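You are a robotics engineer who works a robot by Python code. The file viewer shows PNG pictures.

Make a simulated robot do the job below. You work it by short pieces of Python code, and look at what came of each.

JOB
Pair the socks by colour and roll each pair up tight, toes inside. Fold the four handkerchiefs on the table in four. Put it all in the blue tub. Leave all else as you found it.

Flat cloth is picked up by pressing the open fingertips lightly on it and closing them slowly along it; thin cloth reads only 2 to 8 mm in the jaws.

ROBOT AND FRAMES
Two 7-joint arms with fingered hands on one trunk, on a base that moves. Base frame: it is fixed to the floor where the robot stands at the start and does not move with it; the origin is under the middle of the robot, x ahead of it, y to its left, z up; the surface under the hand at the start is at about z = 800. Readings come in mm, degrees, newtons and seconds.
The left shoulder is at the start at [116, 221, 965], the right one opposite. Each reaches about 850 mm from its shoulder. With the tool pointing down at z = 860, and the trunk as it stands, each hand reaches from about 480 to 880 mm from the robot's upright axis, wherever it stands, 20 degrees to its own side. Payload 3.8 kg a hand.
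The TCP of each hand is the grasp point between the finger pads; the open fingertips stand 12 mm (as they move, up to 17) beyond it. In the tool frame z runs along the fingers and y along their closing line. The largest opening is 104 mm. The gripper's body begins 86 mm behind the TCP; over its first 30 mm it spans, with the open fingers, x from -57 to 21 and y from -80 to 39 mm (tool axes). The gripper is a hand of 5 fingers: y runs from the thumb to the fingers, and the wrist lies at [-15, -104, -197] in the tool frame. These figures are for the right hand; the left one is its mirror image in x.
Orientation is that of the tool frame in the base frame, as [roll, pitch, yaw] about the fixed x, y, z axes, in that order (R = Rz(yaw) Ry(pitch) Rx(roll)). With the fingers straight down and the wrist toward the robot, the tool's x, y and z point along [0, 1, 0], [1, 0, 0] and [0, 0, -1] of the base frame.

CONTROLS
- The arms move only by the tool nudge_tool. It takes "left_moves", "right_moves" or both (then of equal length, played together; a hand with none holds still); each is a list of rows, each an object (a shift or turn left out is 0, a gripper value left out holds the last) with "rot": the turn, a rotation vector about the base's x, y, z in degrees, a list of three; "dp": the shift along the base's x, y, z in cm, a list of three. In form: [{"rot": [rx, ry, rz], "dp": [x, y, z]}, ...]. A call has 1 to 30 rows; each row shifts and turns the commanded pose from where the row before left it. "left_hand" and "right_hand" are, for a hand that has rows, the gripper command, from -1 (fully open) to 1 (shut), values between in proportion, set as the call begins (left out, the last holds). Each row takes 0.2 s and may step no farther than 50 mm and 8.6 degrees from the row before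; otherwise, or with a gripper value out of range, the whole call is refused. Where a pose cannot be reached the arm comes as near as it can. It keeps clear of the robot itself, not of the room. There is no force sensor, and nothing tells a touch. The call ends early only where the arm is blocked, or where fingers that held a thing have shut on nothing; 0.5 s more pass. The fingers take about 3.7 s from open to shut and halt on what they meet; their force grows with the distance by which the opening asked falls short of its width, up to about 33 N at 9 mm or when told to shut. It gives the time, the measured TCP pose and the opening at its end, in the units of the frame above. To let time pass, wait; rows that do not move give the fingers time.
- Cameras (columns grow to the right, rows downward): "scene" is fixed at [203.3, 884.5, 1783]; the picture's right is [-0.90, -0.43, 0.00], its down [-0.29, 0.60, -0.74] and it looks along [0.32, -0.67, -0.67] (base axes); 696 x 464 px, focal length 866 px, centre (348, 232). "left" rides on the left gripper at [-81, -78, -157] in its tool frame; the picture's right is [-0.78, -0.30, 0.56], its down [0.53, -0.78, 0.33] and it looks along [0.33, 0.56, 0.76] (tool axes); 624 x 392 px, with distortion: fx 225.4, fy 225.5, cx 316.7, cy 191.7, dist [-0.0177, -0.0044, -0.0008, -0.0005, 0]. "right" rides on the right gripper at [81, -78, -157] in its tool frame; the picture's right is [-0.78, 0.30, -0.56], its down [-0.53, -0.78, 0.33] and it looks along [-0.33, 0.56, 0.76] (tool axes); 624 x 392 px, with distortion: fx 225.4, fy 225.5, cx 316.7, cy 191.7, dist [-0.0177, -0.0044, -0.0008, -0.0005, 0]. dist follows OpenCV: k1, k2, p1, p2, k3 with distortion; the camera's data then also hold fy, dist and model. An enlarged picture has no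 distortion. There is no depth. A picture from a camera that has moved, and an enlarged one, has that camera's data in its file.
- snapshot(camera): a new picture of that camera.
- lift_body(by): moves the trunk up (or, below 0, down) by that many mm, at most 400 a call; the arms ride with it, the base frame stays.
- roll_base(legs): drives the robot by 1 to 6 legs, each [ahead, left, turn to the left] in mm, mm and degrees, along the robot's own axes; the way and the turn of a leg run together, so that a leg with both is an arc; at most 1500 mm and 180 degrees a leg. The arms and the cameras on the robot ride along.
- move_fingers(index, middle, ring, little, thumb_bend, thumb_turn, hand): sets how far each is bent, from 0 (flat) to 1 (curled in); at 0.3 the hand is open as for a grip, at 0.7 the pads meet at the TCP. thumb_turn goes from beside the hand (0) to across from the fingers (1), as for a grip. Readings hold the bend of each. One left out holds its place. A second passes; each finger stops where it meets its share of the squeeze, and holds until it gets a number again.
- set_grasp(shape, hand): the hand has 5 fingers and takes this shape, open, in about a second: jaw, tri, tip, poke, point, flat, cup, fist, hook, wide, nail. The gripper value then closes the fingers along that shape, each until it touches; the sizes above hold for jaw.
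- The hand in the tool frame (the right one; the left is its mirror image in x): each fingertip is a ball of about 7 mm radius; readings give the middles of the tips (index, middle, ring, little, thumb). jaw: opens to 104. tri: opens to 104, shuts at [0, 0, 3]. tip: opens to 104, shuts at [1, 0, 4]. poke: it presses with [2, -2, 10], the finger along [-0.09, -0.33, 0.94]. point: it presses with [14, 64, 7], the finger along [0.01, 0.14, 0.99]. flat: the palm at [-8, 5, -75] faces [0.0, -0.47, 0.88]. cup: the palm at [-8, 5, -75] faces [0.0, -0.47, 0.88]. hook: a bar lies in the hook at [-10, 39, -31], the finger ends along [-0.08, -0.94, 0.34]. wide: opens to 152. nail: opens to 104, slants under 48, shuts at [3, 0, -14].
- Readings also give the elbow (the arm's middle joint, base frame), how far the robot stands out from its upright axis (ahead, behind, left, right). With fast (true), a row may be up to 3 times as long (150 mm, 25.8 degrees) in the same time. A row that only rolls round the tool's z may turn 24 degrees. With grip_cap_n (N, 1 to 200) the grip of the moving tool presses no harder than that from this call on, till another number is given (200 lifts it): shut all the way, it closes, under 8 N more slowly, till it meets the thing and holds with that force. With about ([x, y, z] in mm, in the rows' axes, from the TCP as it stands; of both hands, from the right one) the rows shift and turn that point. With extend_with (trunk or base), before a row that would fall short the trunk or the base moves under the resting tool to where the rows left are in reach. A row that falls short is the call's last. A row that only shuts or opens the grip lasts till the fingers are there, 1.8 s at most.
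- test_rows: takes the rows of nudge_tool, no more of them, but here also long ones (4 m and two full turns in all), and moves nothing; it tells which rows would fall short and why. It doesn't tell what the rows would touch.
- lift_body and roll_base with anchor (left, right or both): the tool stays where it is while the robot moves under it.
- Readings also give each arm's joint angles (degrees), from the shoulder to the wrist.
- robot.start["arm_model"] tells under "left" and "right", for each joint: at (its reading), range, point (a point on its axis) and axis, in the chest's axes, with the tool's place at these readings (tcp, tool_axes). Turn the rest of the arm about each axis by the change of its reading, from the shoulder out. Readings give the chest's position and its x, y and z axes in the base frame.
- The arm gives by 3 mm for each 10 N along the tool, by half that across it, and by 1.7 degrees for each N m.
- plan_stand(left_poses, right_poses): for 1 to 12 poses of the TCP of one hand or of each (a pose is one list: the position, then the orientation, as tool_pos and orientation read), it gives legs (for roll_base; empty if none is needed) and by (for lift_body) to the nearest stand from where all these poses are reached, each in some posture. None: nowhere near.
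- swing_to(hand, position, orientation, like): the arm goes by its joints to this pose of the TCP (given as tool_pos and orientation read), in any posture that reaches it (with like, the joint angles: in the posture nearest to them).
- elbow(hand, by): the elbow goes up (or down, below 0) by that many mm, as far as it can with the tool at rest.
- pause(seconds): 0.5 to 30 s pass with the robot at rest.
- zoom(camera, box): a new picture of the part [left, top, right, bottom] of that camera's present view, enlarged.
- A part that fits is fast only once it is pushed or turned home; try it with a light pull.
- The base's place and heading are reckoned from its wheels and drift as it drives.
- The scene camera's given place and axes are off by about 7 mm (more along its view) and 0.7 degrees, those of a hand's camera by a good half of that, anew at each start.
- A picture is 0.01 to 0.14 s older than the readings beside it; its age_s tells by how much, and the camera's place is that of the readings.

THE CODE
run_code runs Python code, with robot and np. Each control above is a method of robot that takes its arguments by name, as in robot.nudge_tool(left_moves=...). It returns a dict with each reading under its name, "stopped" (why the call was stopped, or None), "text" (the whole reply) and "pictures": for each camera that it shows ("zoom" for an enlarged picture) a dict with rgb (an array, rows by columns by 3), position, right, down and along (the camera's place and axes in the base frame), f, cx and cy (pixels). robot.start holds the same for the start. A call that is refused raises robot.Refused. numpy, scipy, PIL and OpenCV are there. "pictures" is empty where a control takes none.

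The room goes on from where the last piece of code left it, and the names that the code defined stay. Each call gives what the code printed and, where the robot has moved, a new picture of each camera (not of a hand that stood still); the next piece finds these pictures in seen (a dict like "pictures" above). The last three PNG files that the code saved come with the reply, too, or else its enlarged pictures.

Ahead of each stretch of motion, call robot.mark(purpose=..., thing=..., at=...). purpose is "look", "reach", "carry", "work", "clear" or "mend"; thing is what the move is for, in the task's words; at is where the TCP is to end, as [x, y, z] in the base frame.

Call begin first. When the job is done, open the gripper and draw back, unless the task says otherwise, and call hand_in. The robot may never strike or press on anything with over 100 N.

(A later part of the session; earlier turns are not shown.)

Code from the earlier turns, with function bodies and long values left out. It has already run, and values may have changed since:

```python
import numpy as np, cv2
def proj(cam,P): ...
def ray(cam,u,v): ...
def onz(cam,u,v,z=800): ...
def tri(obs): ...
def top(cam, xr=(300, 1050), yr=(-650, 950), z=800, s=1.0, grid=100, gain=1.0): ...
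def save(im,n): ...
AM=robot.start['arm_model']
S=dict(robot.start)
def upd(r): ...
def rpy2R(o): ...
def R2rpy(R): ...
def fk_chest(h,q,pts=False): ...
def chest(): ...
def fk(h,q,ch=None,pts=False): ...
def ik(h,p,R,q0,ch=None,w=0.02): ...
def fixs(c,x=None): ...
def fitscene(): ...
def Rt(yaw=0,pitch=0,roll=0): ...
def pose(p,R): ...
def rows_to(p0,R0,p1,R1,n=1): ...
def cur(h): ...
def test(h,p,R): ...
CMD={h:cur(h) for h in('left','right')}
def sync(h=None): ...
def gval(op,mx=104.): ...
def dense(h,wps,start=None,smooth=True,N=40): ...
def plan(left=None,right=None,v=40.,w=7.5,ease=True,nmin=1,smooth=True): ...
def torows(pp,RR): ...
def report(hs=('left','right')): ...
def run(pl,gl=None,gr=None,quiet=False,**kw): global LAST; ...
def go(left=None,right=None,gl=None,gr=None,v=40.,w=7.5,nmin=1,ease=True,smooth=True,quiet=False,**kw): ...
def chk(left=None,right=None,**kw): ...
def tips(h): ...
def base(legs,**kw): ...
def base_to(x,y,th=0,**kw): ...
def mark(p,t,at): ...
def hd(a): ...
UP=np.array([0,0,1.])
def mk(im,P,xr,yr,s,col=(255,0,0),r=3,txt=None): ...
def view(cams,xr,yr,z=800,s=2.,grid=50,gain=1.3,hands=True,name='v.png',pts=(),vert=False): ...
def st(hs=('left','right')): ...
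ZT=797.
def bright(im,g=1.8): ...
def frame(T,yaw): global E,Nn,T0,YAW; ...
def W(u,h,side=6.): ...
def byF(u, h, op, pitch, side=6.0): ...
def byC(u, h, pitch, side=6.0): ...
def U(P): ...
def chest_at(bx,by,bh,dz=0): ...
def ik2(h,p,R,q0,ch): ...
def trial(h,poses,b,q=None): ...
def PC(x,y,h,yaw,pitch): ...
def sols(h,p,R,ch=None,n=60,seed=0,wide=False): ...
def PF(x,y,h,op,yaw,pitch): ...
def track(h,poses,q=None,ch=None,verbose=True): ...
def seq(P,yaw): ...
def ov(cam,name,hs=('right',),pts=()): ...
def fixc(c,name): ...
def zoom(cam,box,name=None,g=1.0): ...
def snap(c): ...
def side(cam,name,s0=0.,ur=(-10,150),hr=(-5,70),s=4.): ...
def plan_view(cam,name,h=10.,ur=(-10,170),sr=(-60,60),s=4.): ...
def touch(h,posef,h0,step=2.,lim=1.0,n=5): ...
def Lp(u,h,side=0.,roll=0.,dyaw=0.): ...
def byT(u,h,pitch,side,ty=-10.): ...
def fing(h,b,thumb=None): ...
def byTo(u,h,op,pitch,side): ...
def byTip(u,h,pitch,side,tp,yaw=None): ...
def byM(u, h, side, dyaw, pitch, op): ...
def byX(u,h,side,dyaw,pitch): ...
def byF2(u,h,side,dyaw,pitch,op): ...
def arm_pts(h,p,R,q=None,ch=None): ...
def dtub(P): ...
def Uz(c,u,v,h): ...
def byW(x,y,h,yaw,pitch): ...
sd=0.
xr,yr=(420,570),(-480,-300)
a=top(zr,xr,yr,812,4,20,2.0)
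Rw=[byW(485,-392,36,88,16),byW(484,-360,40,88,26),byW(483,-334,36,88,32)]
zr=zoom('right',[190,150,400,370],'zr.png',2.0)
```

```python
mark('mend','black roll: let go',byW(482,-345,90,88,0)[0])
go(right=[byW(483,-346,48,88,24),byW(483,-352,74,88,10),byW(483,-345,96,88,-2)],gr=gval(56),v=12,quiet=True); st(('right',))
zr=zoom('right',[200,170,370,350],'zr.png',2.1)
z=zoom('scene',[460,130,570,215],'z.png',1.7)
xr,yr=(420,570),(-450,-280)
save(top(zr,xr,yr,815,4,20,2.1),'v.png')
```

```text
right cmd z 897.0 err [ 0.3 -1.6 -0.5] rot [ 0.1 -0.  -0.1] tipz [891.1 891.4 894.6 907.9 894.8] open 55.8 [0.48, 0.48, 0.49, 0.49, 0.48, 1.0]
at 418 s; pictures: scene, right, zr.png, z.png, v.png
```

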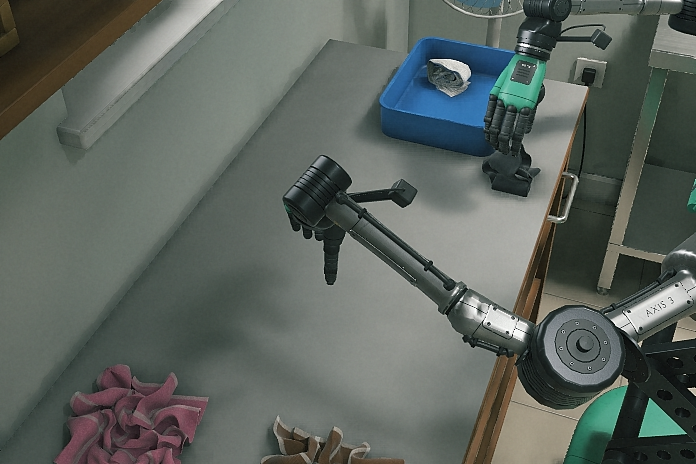

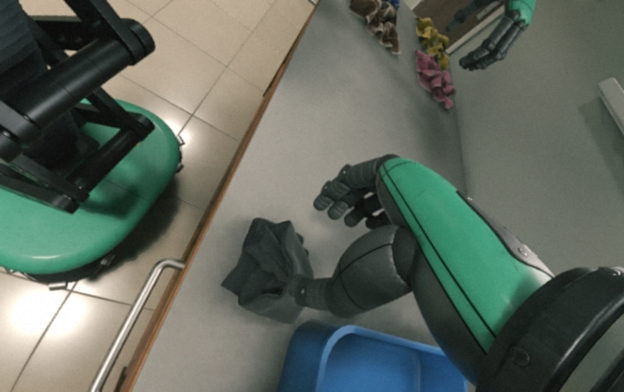

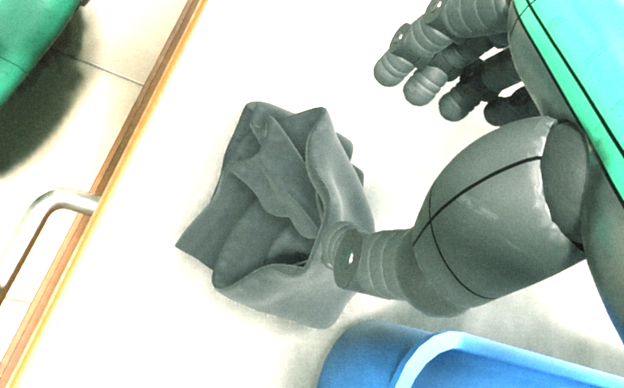

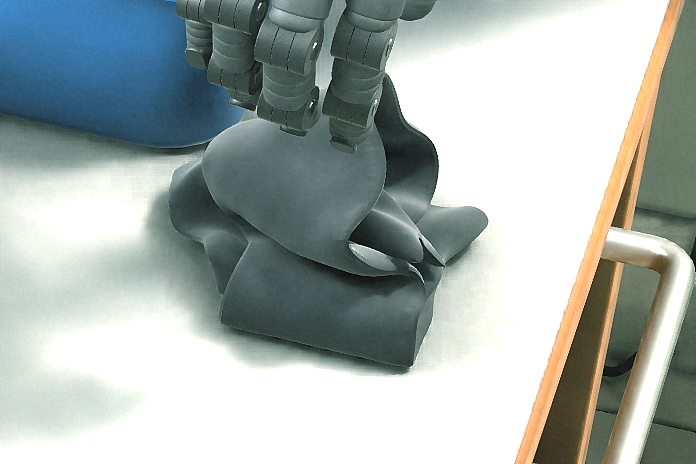

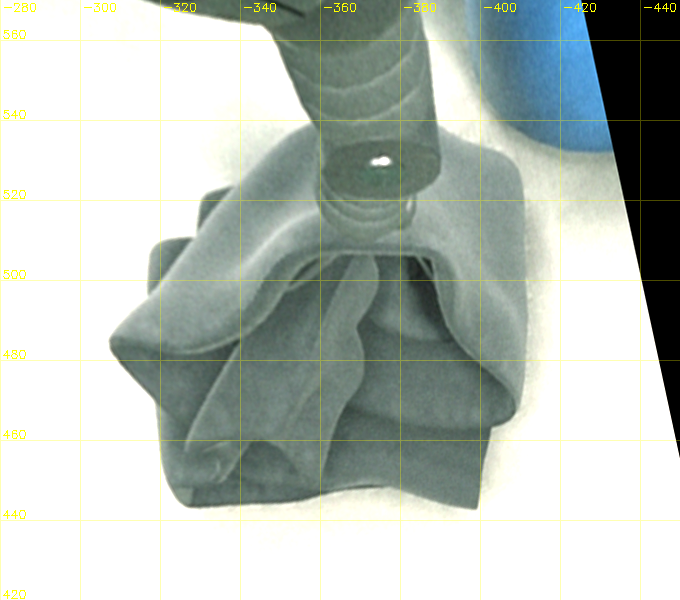

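```python
zw=zoom('scene',[410,48,490,104],'zw.png',1.0)
print(AM['right'].keys()); 
A=AM['right']; T=np.array(A['tool_axes']); 
print('j7 axis in tool',np.round(np.array(A['axis'][6])@T.T,2),np.round(np.array(A['axis'][6])@T,2),'pt',np.round((np.array(A['point'][6])-A['tcp'])@T.T),np.round((np.array(A['point'][6])-A['tcp'])@T))
```

```text
dict_keys(['at', 'range', 'point', 'axis', 'slides', 'tcp', 'tool_axes'])
j7 axis in tool [0.  0.6 0.8] [-0.19  0.86  0.48] pt [ -15.  -71. -153.] [  29. -123. -113.]
at 418 s; pictures: zw.png
```

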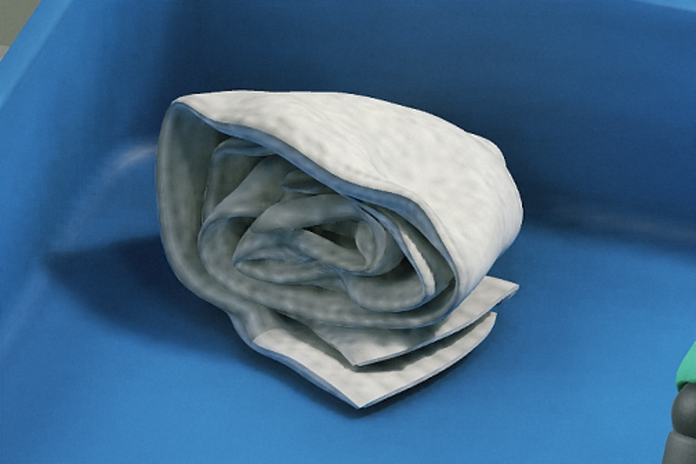

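```python
mark('mend','black pair: unroll to free the cuffs',byW(500,-150,36,88,-20)[0])
go(right=[byW(498,-368,72,92,0),byW(503,-378,50,94,2),byW(503,-378,27,94,2)],gr=gval(76),v=14,nmin=6,quiet=True); print(np.round(tips('right')),S['right_opening'])
go(right=[byW(503,-375,27,94,0)],gr=1.0,nmin=1,quiet=True); st(('right',))
Rw=[byW(503,-355,62,92,-6),byW(500,-270,80,90,-16),byW(498,-190,60,88,-22),byW(498,-150,38,88,-24)]
if chk(None,Rw): go(right=Rw,v=22,quiet=True)
st(('right',))
zr=zoom('right',[150,150,400,392],'zr.png',2.0)
z=zoom('scene',[430,140,570,250],'z.png',1.7)
```

```text
[[ 494. -336.  825.]
 [ 511. -335.  825.]
 [ 528. -333.  829.]
 [ 543. -333.  842.]
 [ 506. -426.  823.]] 77.5
right cmd z 828.0 err [-0.6 -1.7 -0.4] rot [-0.2 -0.  -0.3] tipz [823.7 824.2 827.2 837.4 825.3] open 65.8 [0.46, 0.46, 0.48, 0.48, 0.43, 0.99]
8 rows: every row is in reach
right fingertips at the last pose, as now bent (base frame): [[493.0, -118.0, 819.0], [510.0, -119.0, 820.0], [527.0, -119.0, 824.0], [541.0, -116.0, 833.0], [496.0, -189.0, 852.0]]
right cmd z 838.7 err [ 0. -2. -1.] rot [-0.1 -0.1 -0.2] tipz [833.  833.2 836.6 832.7 839. ] open 0.0 [0.69, 0.71, 0.71, 0.46, 0.74, 1.0]
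at 424 s; pictures: scene, right, zr.png, z.png
```

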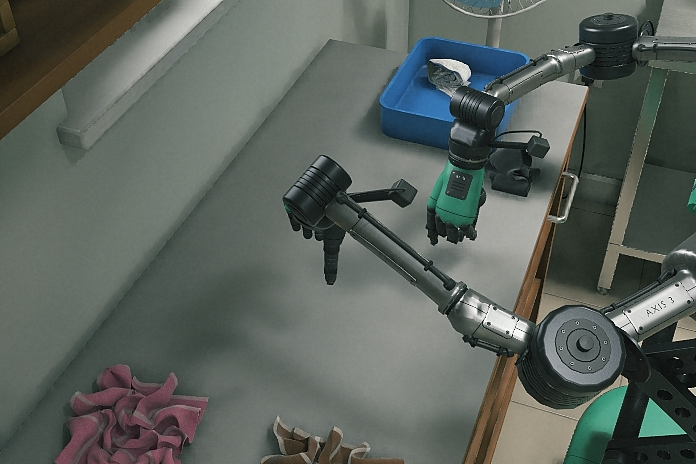

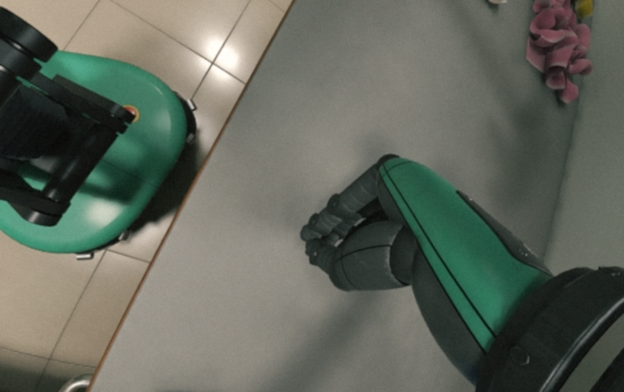

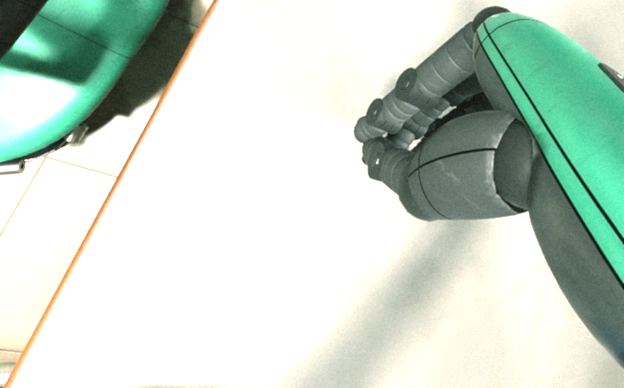

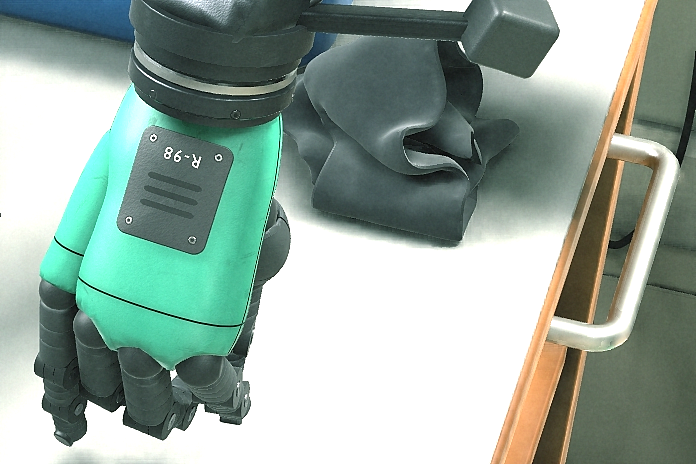

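```python
mark('mend','black pair: take its top',byW(500,-372,27,92,2)[0])
go(right=[byW(498,-200,75,90,-14),byW(498,-340,92,92,0),byW(498,-366,84,92,2)],gr=gval(78),v=30,nmin=10,quiet=True); st(('right',))
zr=zoom('right',[200,150,390,350],'zr.png',2.1)
xr,yr=(420,570),(-450,-280)
a=top(zr,xr,yr,830,4,20,2.1)
for T in tips('right'): mk(a,T,xr,yr,4,r=28)
save(a,'v.png')
```

```text
right cmd z 885.0 err [ 0.4 -2.3 -0.1] rot [0.2 0.  0. ] tipz [883.  882.4 887.4 900.4 880.3] open 77.0 [0.4, 0.4, 0.4, 0.41, 0.41, 0.99]
at 427 s; pictures: scene, right, zr.png, v.png
```

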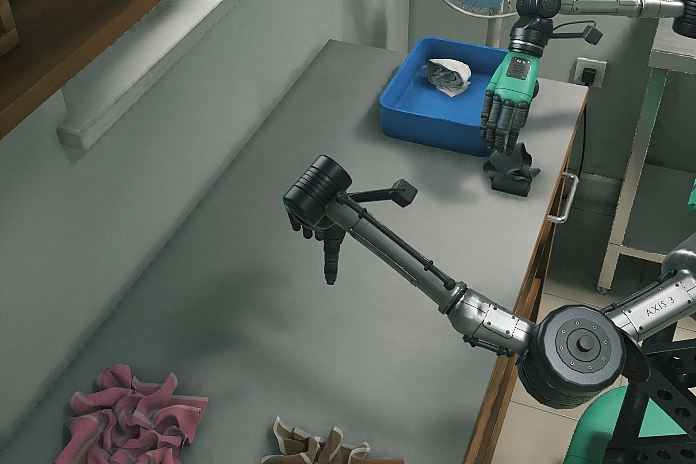

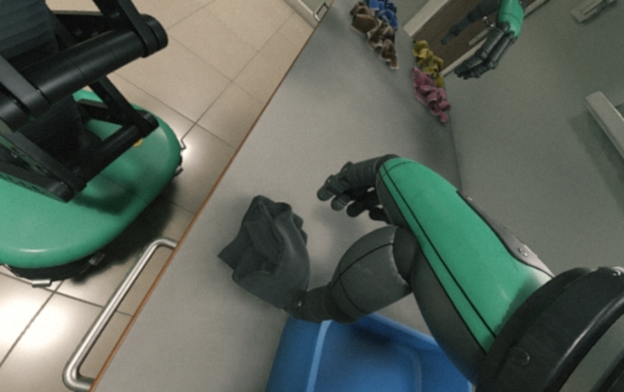

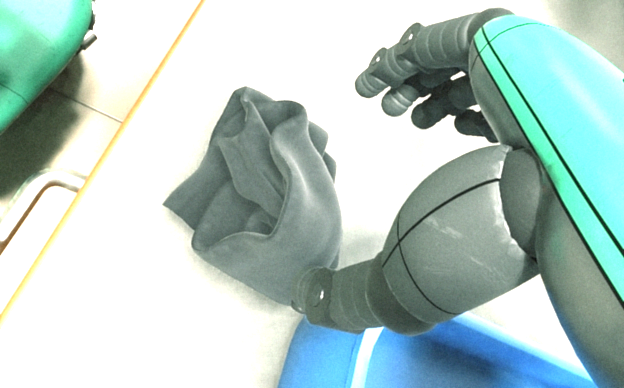

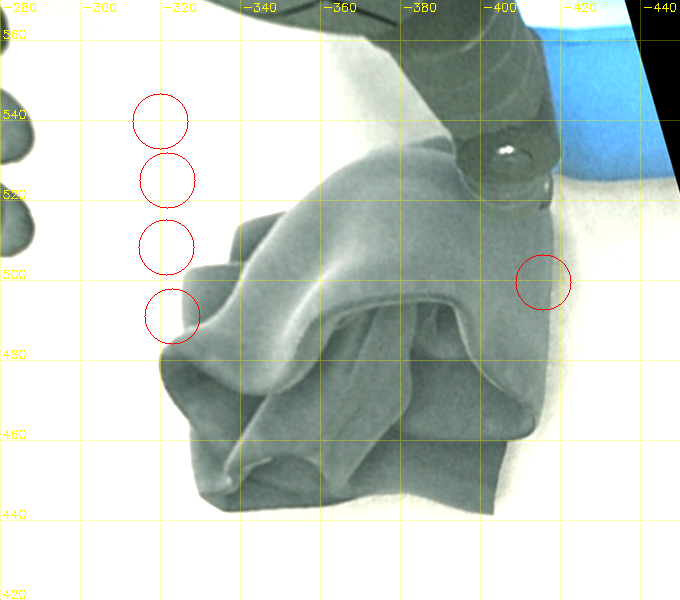

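```python
def grip(h,val,n=1,**kw):
    a={h+'_moves':[{'dp':[0,0,0]}]*n,h+'_hand':val}
    r=upd(robot.nudge_tool(**a,**kw))
    if r['stopped']: print('STOPPED',r['stopped'])
    print(h,'opening',S[h+'_opening'],S[h+'_bend'])
go(right=[byW(497,-380,50,92,2),byW(497,-380,27,92,2)],v=16,quiet=True)
grip('right',1.0)
if S['right_opening']>12: grip('right',1.0)
Rw=[byW(497,-362,60,91,-6),byW(497,-280,80,90,-16),byW(497,-200,62,88,-22),byW(497,-160,40,88,-24)]
go(right=Rw[:1],v=15,quiet=True)
z=zoom('scene',[450,110,570,215],'z0.png',1.7)
print(S['right_opening'])
```

```text
right opening 0.0 [0.7, 0.7, 0.71, 0.72, 0.68, 1.0]
0.0
at 434 s; pictures: scene, right, z0.png
```

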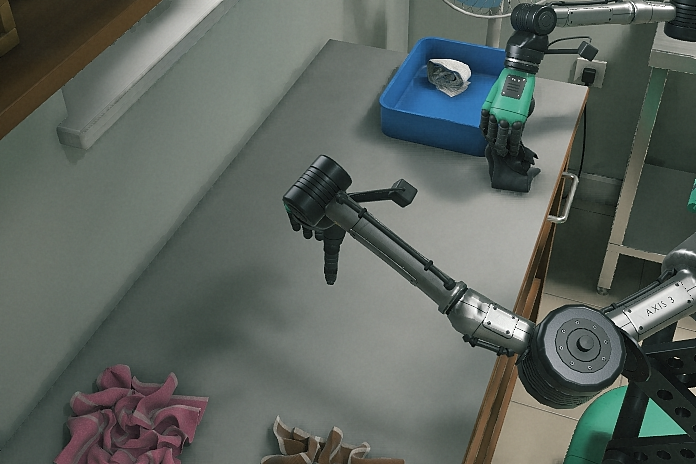

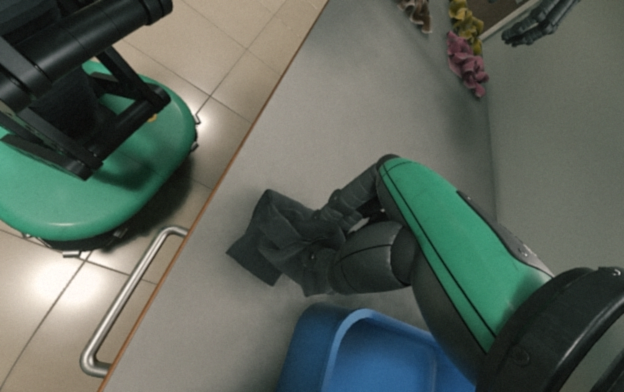

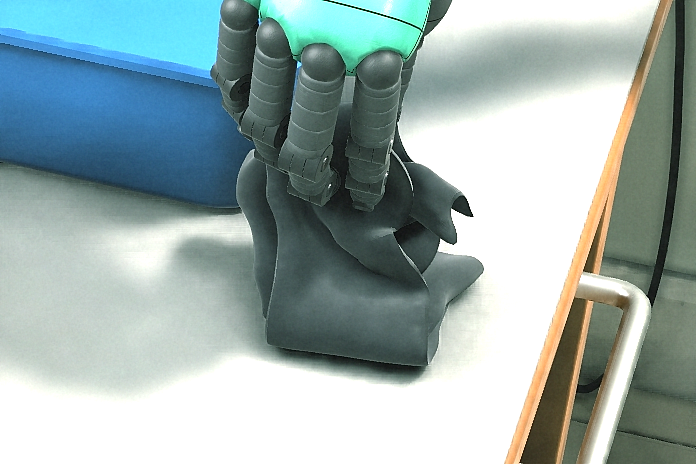

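```python
Rw=[byW(497,-290,88,90,-14),byW(497,-200,72,88,-22),byW(497,-150,42,88,-26)]
go(right=Rw,v=20,quiet=True); st(('right',))
zr=zoom('right',[150,150,400,392],'zr.png',2.0)
z=zoom('scene',[430,140,570,260],'z.png',1.7)
```

```text
right cmd z 842.6 err [-0.5 -1.8 -0.9] rot [ 0.2 -0.   0.2] tipz [836.1 834.2 841.3 852.2 843.9] open 0.0 [0.7, 0.7, 0.72, 0.72, 0.68, 1.0]
at 438 s; pictures: scene, right, zr.png, z.png
```

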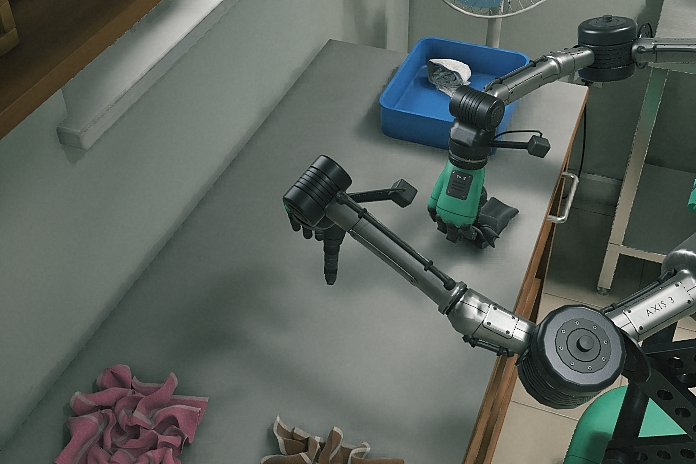

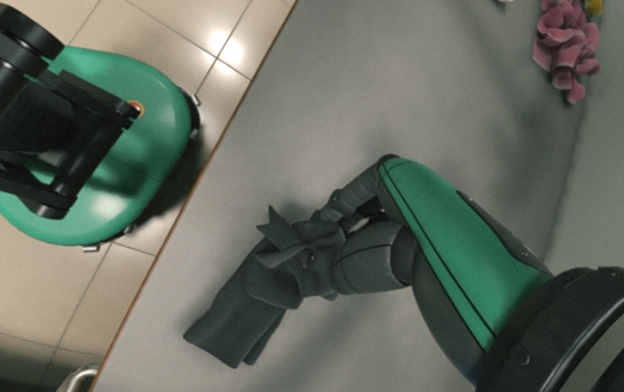

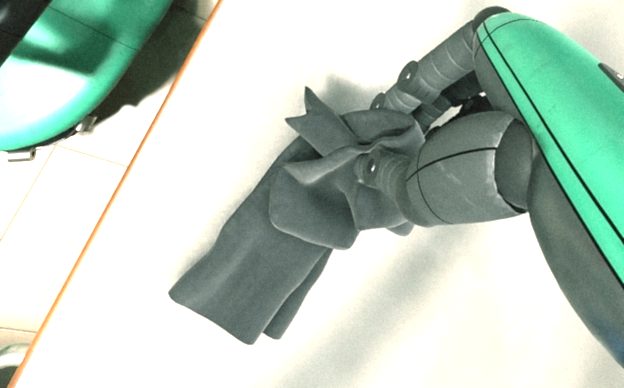

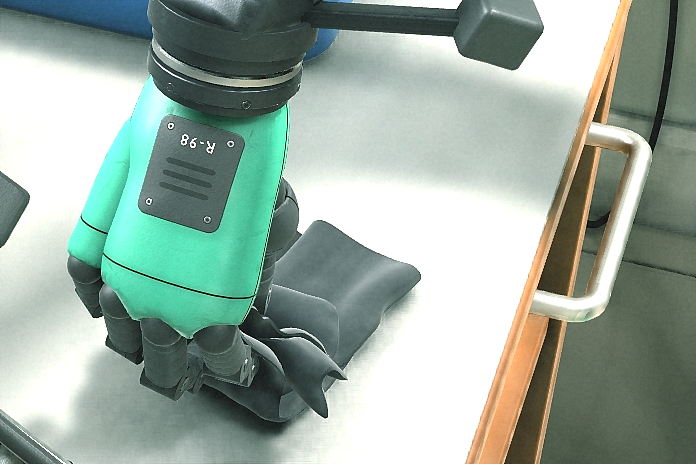

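```python
xr,yr=(410,560),(-320,-100)
a=top(zr,xr,yr,808,4,20,2.0)
save(a,'v.png')
for p,h in [((169,293),10),((251,344),12),((278,339),6),((331,250),6),((228,222),8)]: print(p,np.round(onz(zr,*p,ZT+h)))
```

```text
(169, 293) [ 447. -273.  807.]
(251, 344) [ 502. -285.  809.]
(278, 339) [ 519. -283.  803.]
(331, 250) [ 522. -225.  803.]
(228, 222) [ 455. -230.  805.]
at 438 s; pictures: v.png
```

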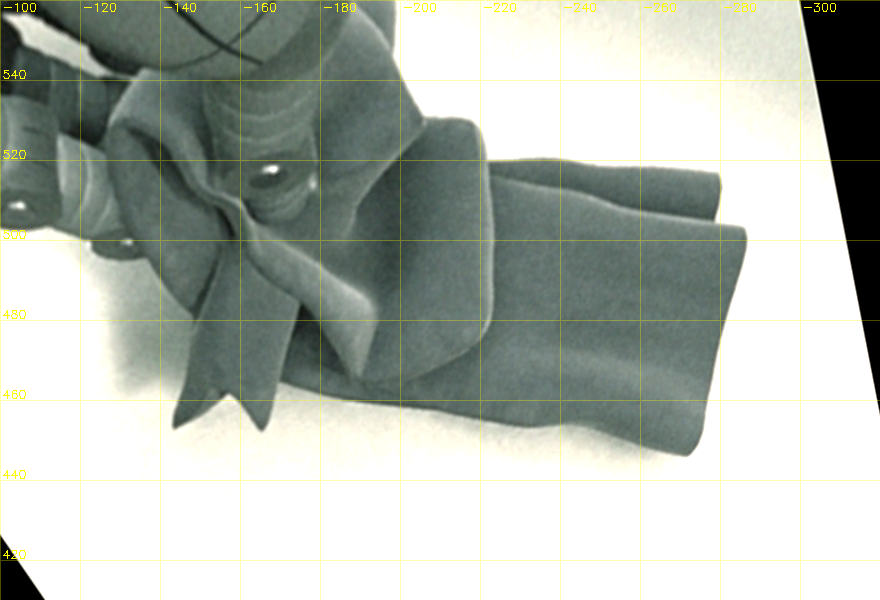

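```python
seq=[((482,-258,880),Rt(-5,0)),((482,-258,807),Rt(-5,0)),((510,-200,980),Rt(-8,10)),((580,-90,1140),Rt(-14,25)),((575,-110,1050),Rt(-14,18)),((548,-180,940),Rt(-14,8)),((483,-320,814),Rt(-12,0)),
     ((560,-160,900),Rt(20,0)),((610,-85,812),Rt(36,-5)),((590,-100,812),Rt(36,-15)),((540,-135,835),Rt(36,43)),((565,-120,812),Rt(36,-33))]
for b in [(36.1,-224.9,-0.3),(45,-150,0)]: trial('right',seq,b)
```

```text
(36.1, -224.9, -0.3)
   e0 q[128  52 -89  99] el[ 356 -591 1110]
   e0 q[125  41 -85 103] el[ 359 -585 1077]
   e0 q[118  66 -88 107] el[ 358 -518 1224]
   e0 q[ 79  69 -92  96] el[ 329 -382 1279]
   e0 q[ 89  70 -89 103] el[ 350 -405 1254]
   e0 q[106  66 -85 110] el[ 372 -476 1212]
   e0 q[130  43 -83 106] el[ 331 -627 1100]
   e0 q[103  59 -69  68] el[ 383 -528 1119]
   e0 q[ 71  64 -57  37] el[ 393 -436 1054]
   e0 q[ 67  70 -67  31] el[ 392 -425 1054]
   e0 q[117 -24 -42  73] el[ 275 -584  910]
   e0 q[ 50  69 -87  20] el[ 382 -376 1037]
(45, -150, 0)
   e0 q[137  47 -89  88] el[ 307 -586 1076]
   e0 q[134  35 -83  92] el[ 306 -582 1051]
   e0 q[130  60 -91 101] el[ 345 -522 1191]
   e0 q[ 97  69 -93  98] el[ 337 -384 1290]
   e0 q[105  69 -88 105] el[ 354 -404 1264]
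   e0 q[119  62 -85 108] el[ 365 -477 1204]
   e0 q[137  38 -79  95] el[ 269 -615 1085]
   e0 q[114  58 -69  63] el[ 362 -522 1108]
   e0 q[ 86  63 -58  37] el[ 394 -437 1054]
   e0 q[ 83  70 -67  32] el[ 397 -427 1055]
   e0 q[125 -21 -33  68] el[ 226 -563  913]
   e0 q[ 71  70 -90  23] el[ 396 -387 1025]
at 438 s; pictures: none, as the robot has not moved
```

```python
mark('mend','black pair: take both cuffs',[482,-258,806])
Rw=[byW(497,-152,42,88,-20),byW(495,-165,85,80,-10),([486,-235,885],Rt(25,0)),([482,-256,860],Rt(-5,0))]
go(right=Rw[:1],gr=gval(92),nmin=5,quiet=True)
if chk(None,Rw[1:]): go(right=Rw[1:],v=30,quiet=True)
st(('right',))
zr=zoom('right',[180,130,420,380],'zr.png',2.0)
xr,yr=(410,560),(-320,-100)
a=top(zr,xr,yr,806,4,20,2.0)
for T in tips('right'): mk(a,T,xr,yr,4,r=28)
save(a,'v.png')
```

```text
15 rows: every row is in reach
right fingertips at the last pose, as now bent (base frame): [[535.0, -256.0, 855.0], [534.0, -273.0, 855.0], [533.0, -289.0, 859.0], [528.0, -304.0, 875.0], [428.0, -253.0, 856.0]]
right cmd z 860.0 err [-0.7 -1.7 -0.7] rot [ 0.2 -0.1 -0.3] tipz [855.2 854.3 859.9 875.7 856. ] open 90.2 [0.35, 0.34, 0.35, 0.37, 0.36, 0.98]
at 443 s; pictures: scene, right, zr.png, v.png
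```

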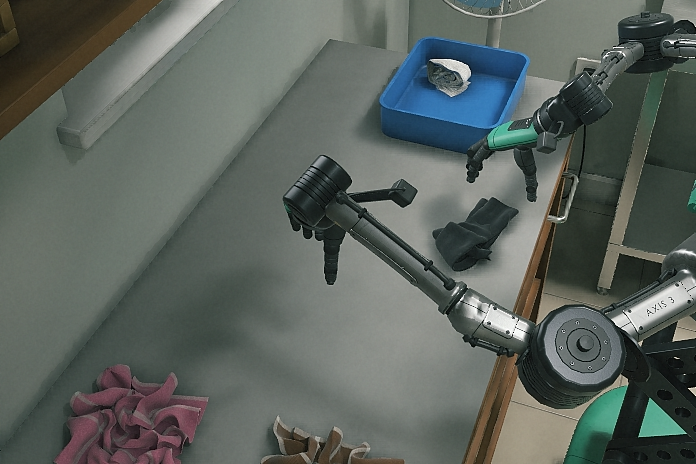

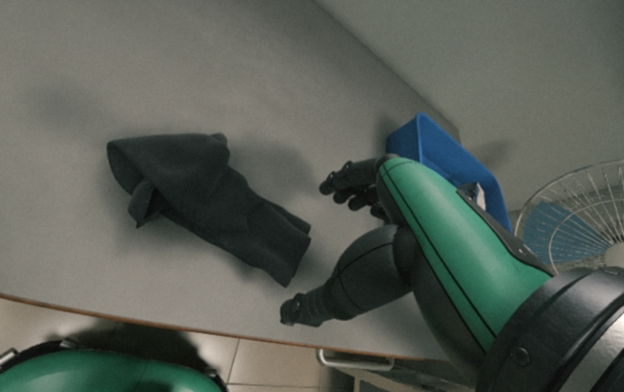

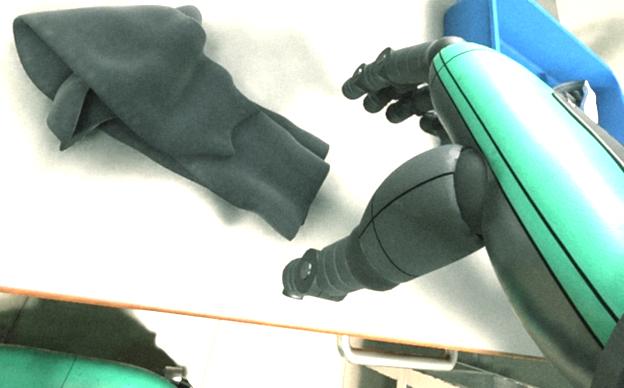

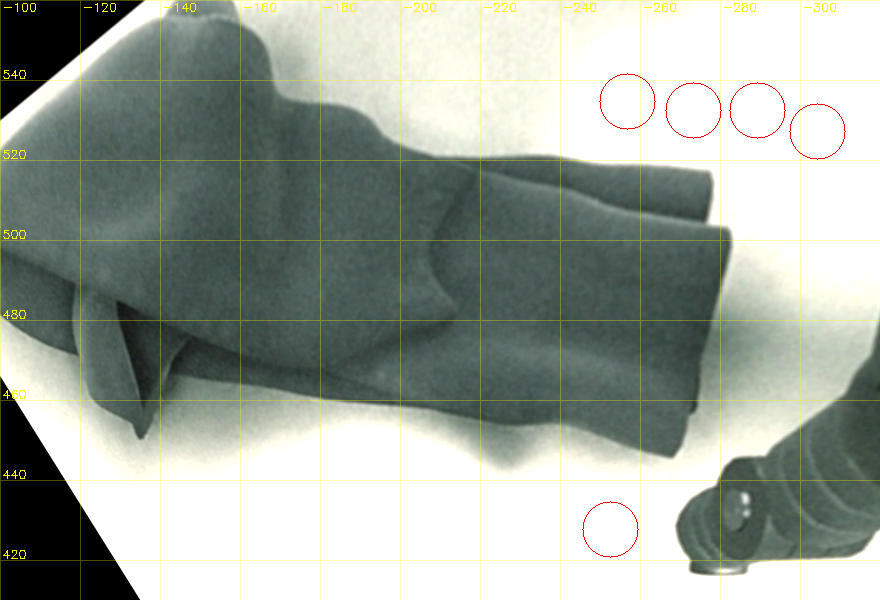

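```python
go(right=[([482,-250,815],Rt(-5,0)),([482,-250,807.5],Rt(-5,0))],v=[20,8],quiet=True); st(('right',))
grip('right',1.0)
if S['right_opening']>10: grip('right',1.0)
Rw=[([495,-225,880],Rt(-6,3)),([535,-160,1010],Rt(-10,12)),([582,-85,1150],Rt(-14,22))]
if chk(None,Rw): go(right=Rw,v=32,quiet=True)
report(('right',))
zr=zoom('right',[150,100,450,392],'zr.png',1.8)
z=zoom('scene',[330,0,560,260],'z.png',1.5)
```

```text
right cmd z 807.5 err [ 0.2 -1.6 -0.1] rot [-0.  -0.1  0. ] tipz [803.3 802.4 808.1 824.  804.1] open 90.1 [0.35, 0.35, 0.35, 0.37, 0.36, 0.98]
right opening 0.0 [0.7, 0.71, 0.72, 0.45, 0.65, 1.0]
11 rows: every row is in reach
right fingertips at the last pose, as now bent (base frame): [[586.0, -82.0, 1146.0], [583.0, -96.0, 1146.0], [575.0, -113.0, 1148.0], [604.0, -136.0, 1176.0], [570.0, -84.0, 1140.0]]
right: tcp [ 582.   -86.7 1149.1] err [ 0.  -1.7 -0.9] rot [-0.   0.2  0.2] open 0.0 elbow [ 345. -380. 1248.] q [132  -8 -89  73  61 -98  89]
at 452 s; pictures: scene, right, zr.png, z.png
```

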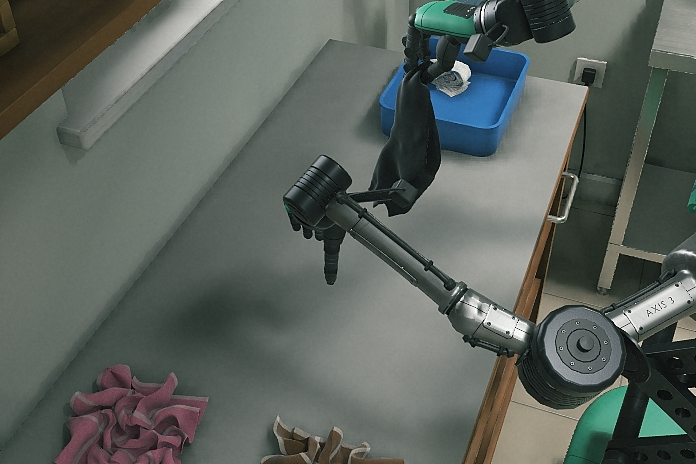

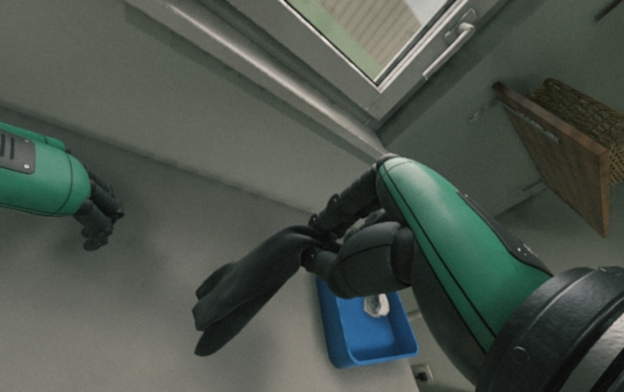

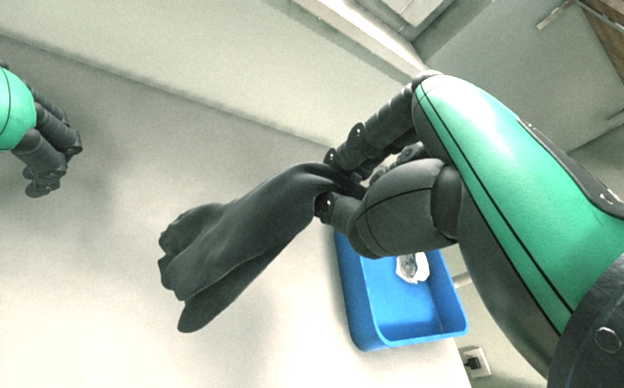

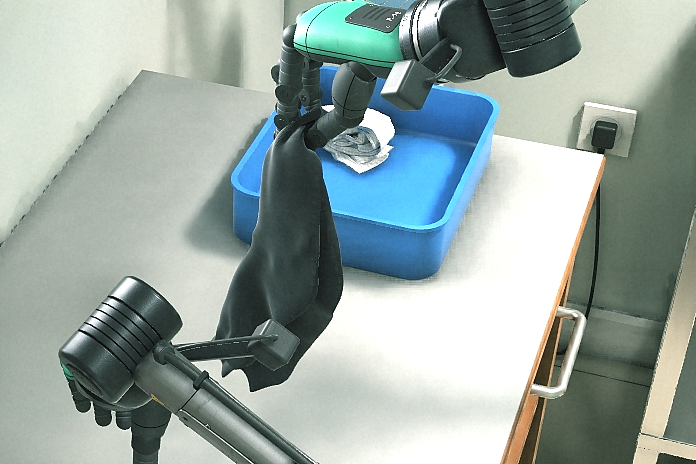

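```python
z=zoom('scene',[350,130,460,230],'z.png',1.9)
zr=zoom('right',[170,230,330,370],'zr.png',2.2)
cl=snap('left'); save(bright(cl['rgb'],1.5),'l.png')
```

```text
at 455 s; pictures: z.png, zr.png, l.png
```

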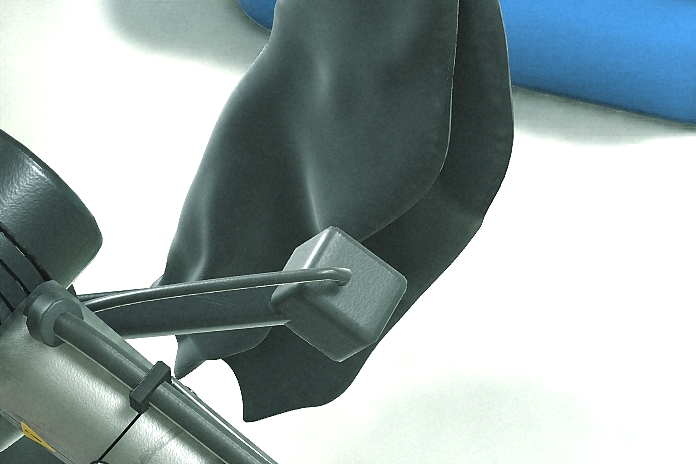

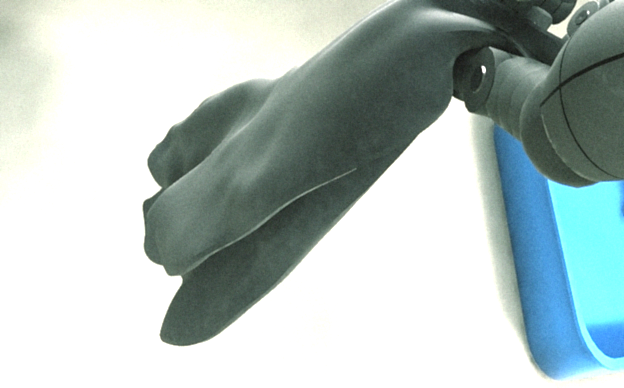

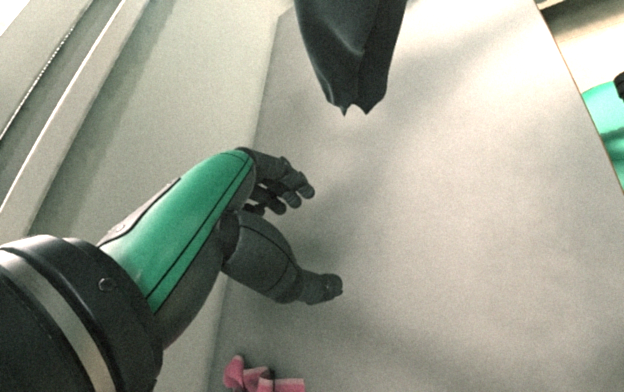

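```python
zl=zoom('left',[280,10,420,130],'zl.png',1.9)
zs={**z,'position':z['position']+np.array([-5,-1,0])}
for pl_,ps in [((365,116),(245,420)),((344,116),(177,379))]:
    P,e=tri([(cl,*pl_),(zs,*ps)]); print(np.round(P),np.round(e,1))
```

```text
[599. -31. 917.] [1.1 1.1]
[625. -36. 920.] [0.7 0.7]
at 455 s; pictures: zl.png
```

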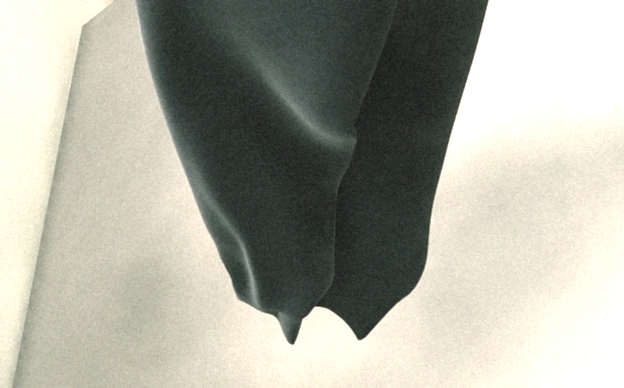

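```python
Rw=[([598,-72,1036],Rt(-14,14)),([568,-145,952],Rt(-14,7)),([528,-228,864],Rt(-14,2)),([502,-276,826],Rt(-13,0)),([489,-303,812],Rt(-12,0))]
mark('mend','black pair: lay it out flat',Rw[-1][0])
if chk(None,Rw): go(right=Rw,v=[30,22,22,18,14],quiet=True)
report(('right',))
z=zoom('scene',[380,160,550,280],'z.png',1.6)
cl=snap('left'); zl=zoom('left',[270,0,520,200],'zl.png',1.8)
cr=snap('right'); view([cr,cl],(420,700),(-340,0),z=808,s=1.8,grid=50,gain=1.7,hands=False)
```

```text
13 rows: every row is in reach
right fingertips at the last pose, as now bent (base frame): [[493.0, -299.0, 807.0], [490.0, -315.0, 805.0], [482.0, -331.0, 811.0], [517.0, -355.0, 823.0], [475.0, -302.0, 808.0]]
right: tcp [ 488.4 -304.3  811.8] err [-0.6 -1.3 -0.2] rot [-0.1  0.  -0.2] open 0.0 elbow [ 345. -611. 1098.] q [ 103   39 -109  127   44  -84  107]
at 460 s; pictures: scene, right, z.png, zl.png, v.png
```

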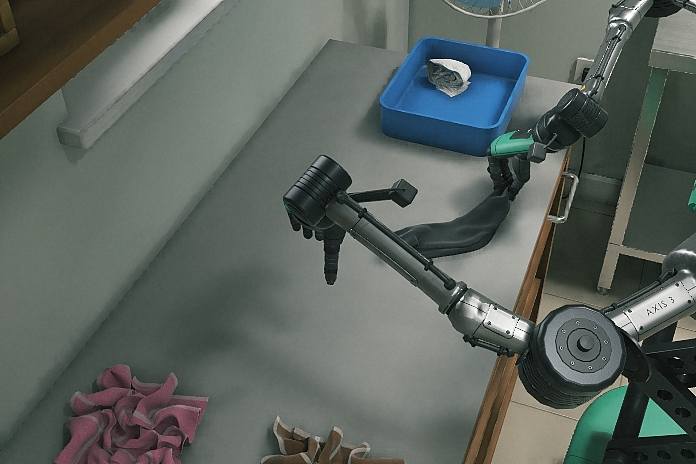

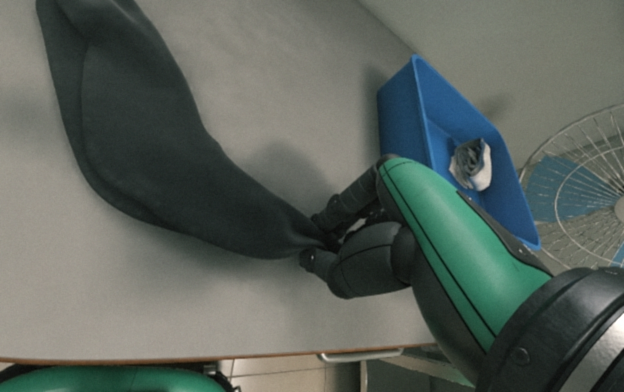

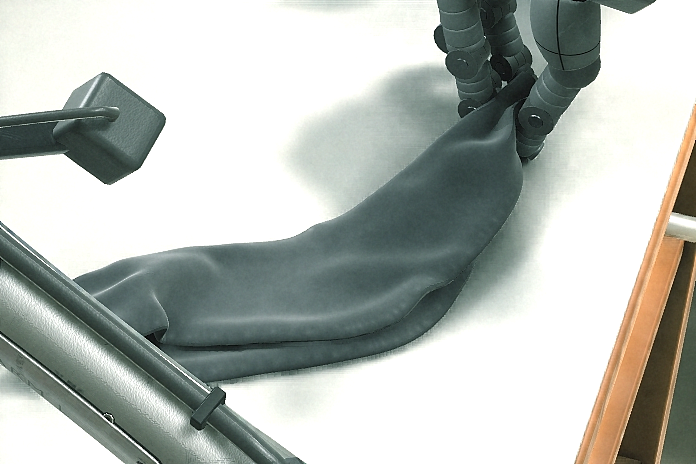

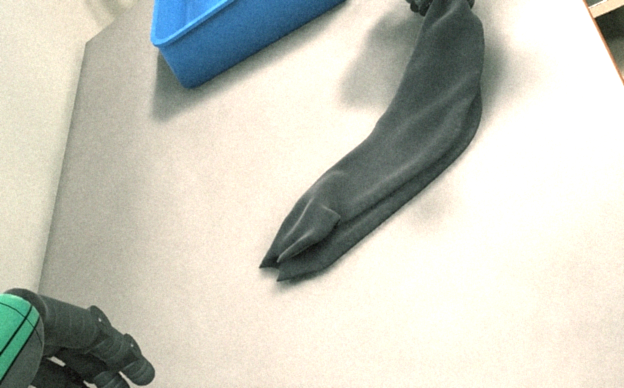

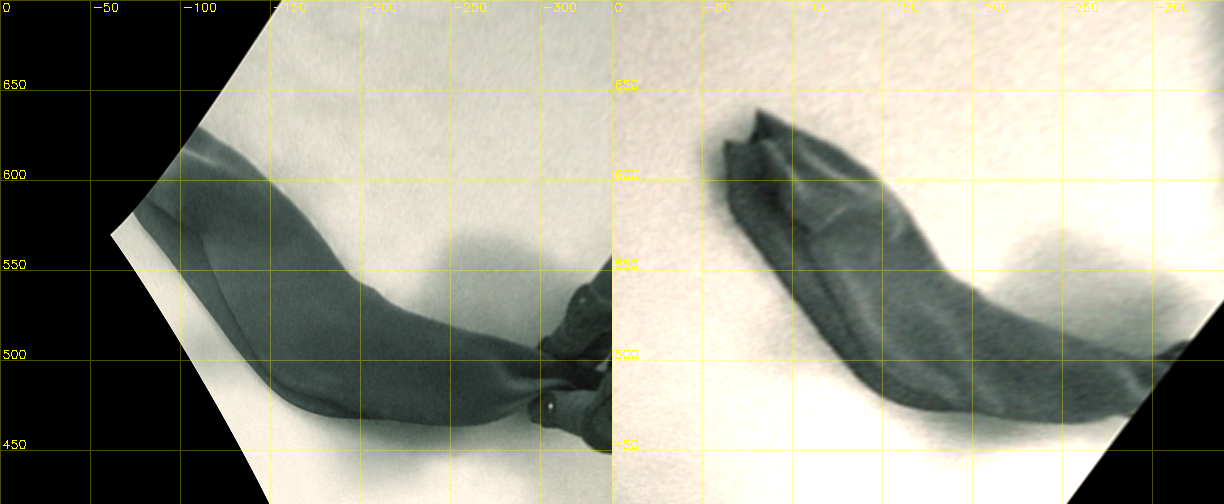

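```python
frame([631,-72],38.); sd=0.
mark('reach','toes of the black pair',byF(-10,45,40,-4,sd)[0])
p=CMD['right'][0]
go(right=[(p+UP*2,None)],gr=gval(66),nmin=9,quiet=True); print(S['right_opening'])
Rw=[(p+[3,6,55],Rt(-8,0)),([540,-195,885],Rt(18,0)),byF(-8,58,42,-4,sd)]
if chk(None,Rw): go(right=Rw,gr=gval(42),v=34,quiet=True)
st(('right',))
zr=zoom('right',[200,180,390,340],'zr.png',1.9)
plan_view({**zr,'rgb':bright(zr['rgb'],1.9)},'pv.png',h=8,ur=(-30,150),sr=(-55,55),s=5);
zl=zoom('left',[345,95,435,160],'zl.png',1.7)
```

```text
64.9
10 rows: every row is in reach
right fingertips at the last pose, as now bent (base frame): [[644.0, -56.0, 853.0], [653.0, -70.0, 853.0], [665.0, -83.0, 857.0], [675.0, -93.0, 869.0], [583.0, -111.0, 860.0]]
right cmd z 860.9 err [-0.6 -1.8 -1.4] rot [ 0.1  0.3 -0.1] tipz [854.5 853.9 857.4 869.3 858. ] open 40.4 [0.54, 0.54, 0.54, 0.54, 0.54, 1.0]
at 465 s; pictures: scene, right, zr.png, pv.png, zl.png
```

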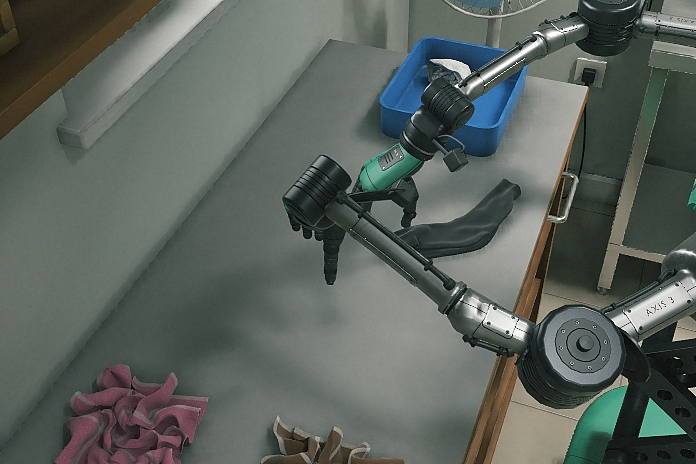

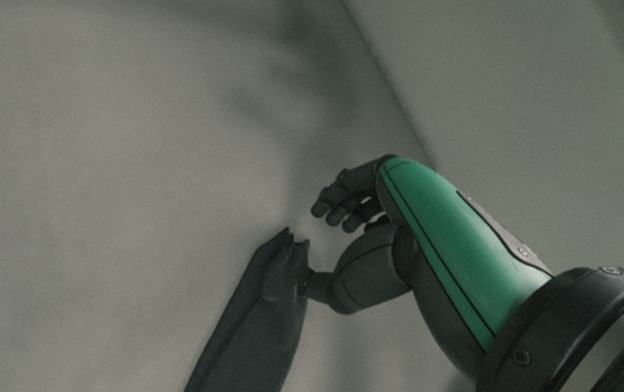

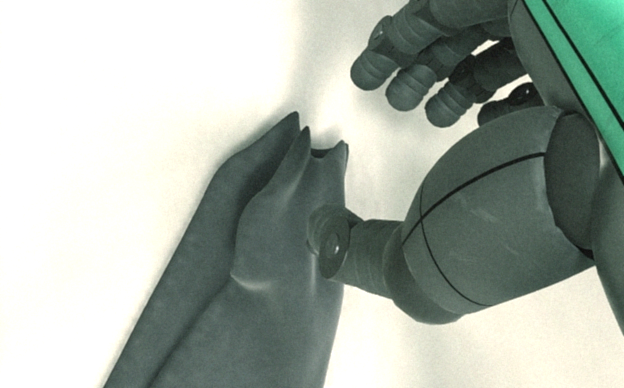

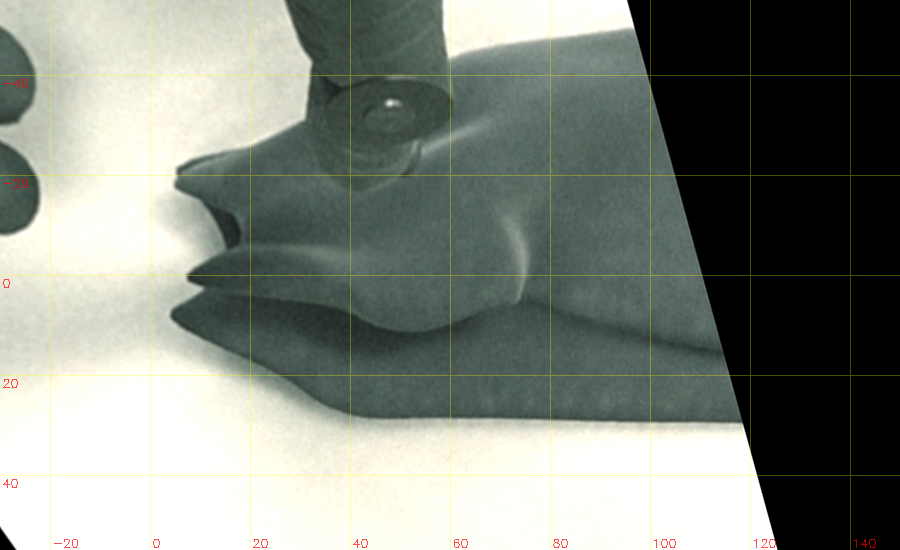

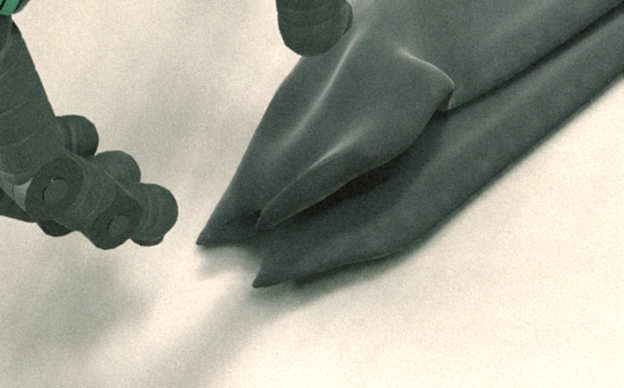

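```python
sd=-3.5
go(right=[byF(-10,20,40,-3,sd),byF(-10,6.0,40,-3,sd)],v=[18,8],quiet=True); st(('right',)); print([U(t) for t in tips('right')])
zr=zoom('right',[220,180,390,320],'zr0.png',1.9)
zl=zoom('left',[345,95,435,160],'zl0.png',1.7)
```

```text
right cmd z 808.4 err [-0.4 -1.5  0.6] rot [-0.1  0.3 -0.1] tipz [804.4 803.9 807.5 819.5 807.1] open 40.9 [0.54, 0.54, 0.54, 0.54, 0.54, 1.0]
[array([-10.3,   2. ,   7.4]), array([ -9.7, -14.8,   6.9]), array([-11.2, -33. ,  10.5]), array([-13.9, -47.5,  22.5]), array([47. , -4.2, 10.1])]
at 466 s; pictures: scene, right, zr0.png, zl0.png
```

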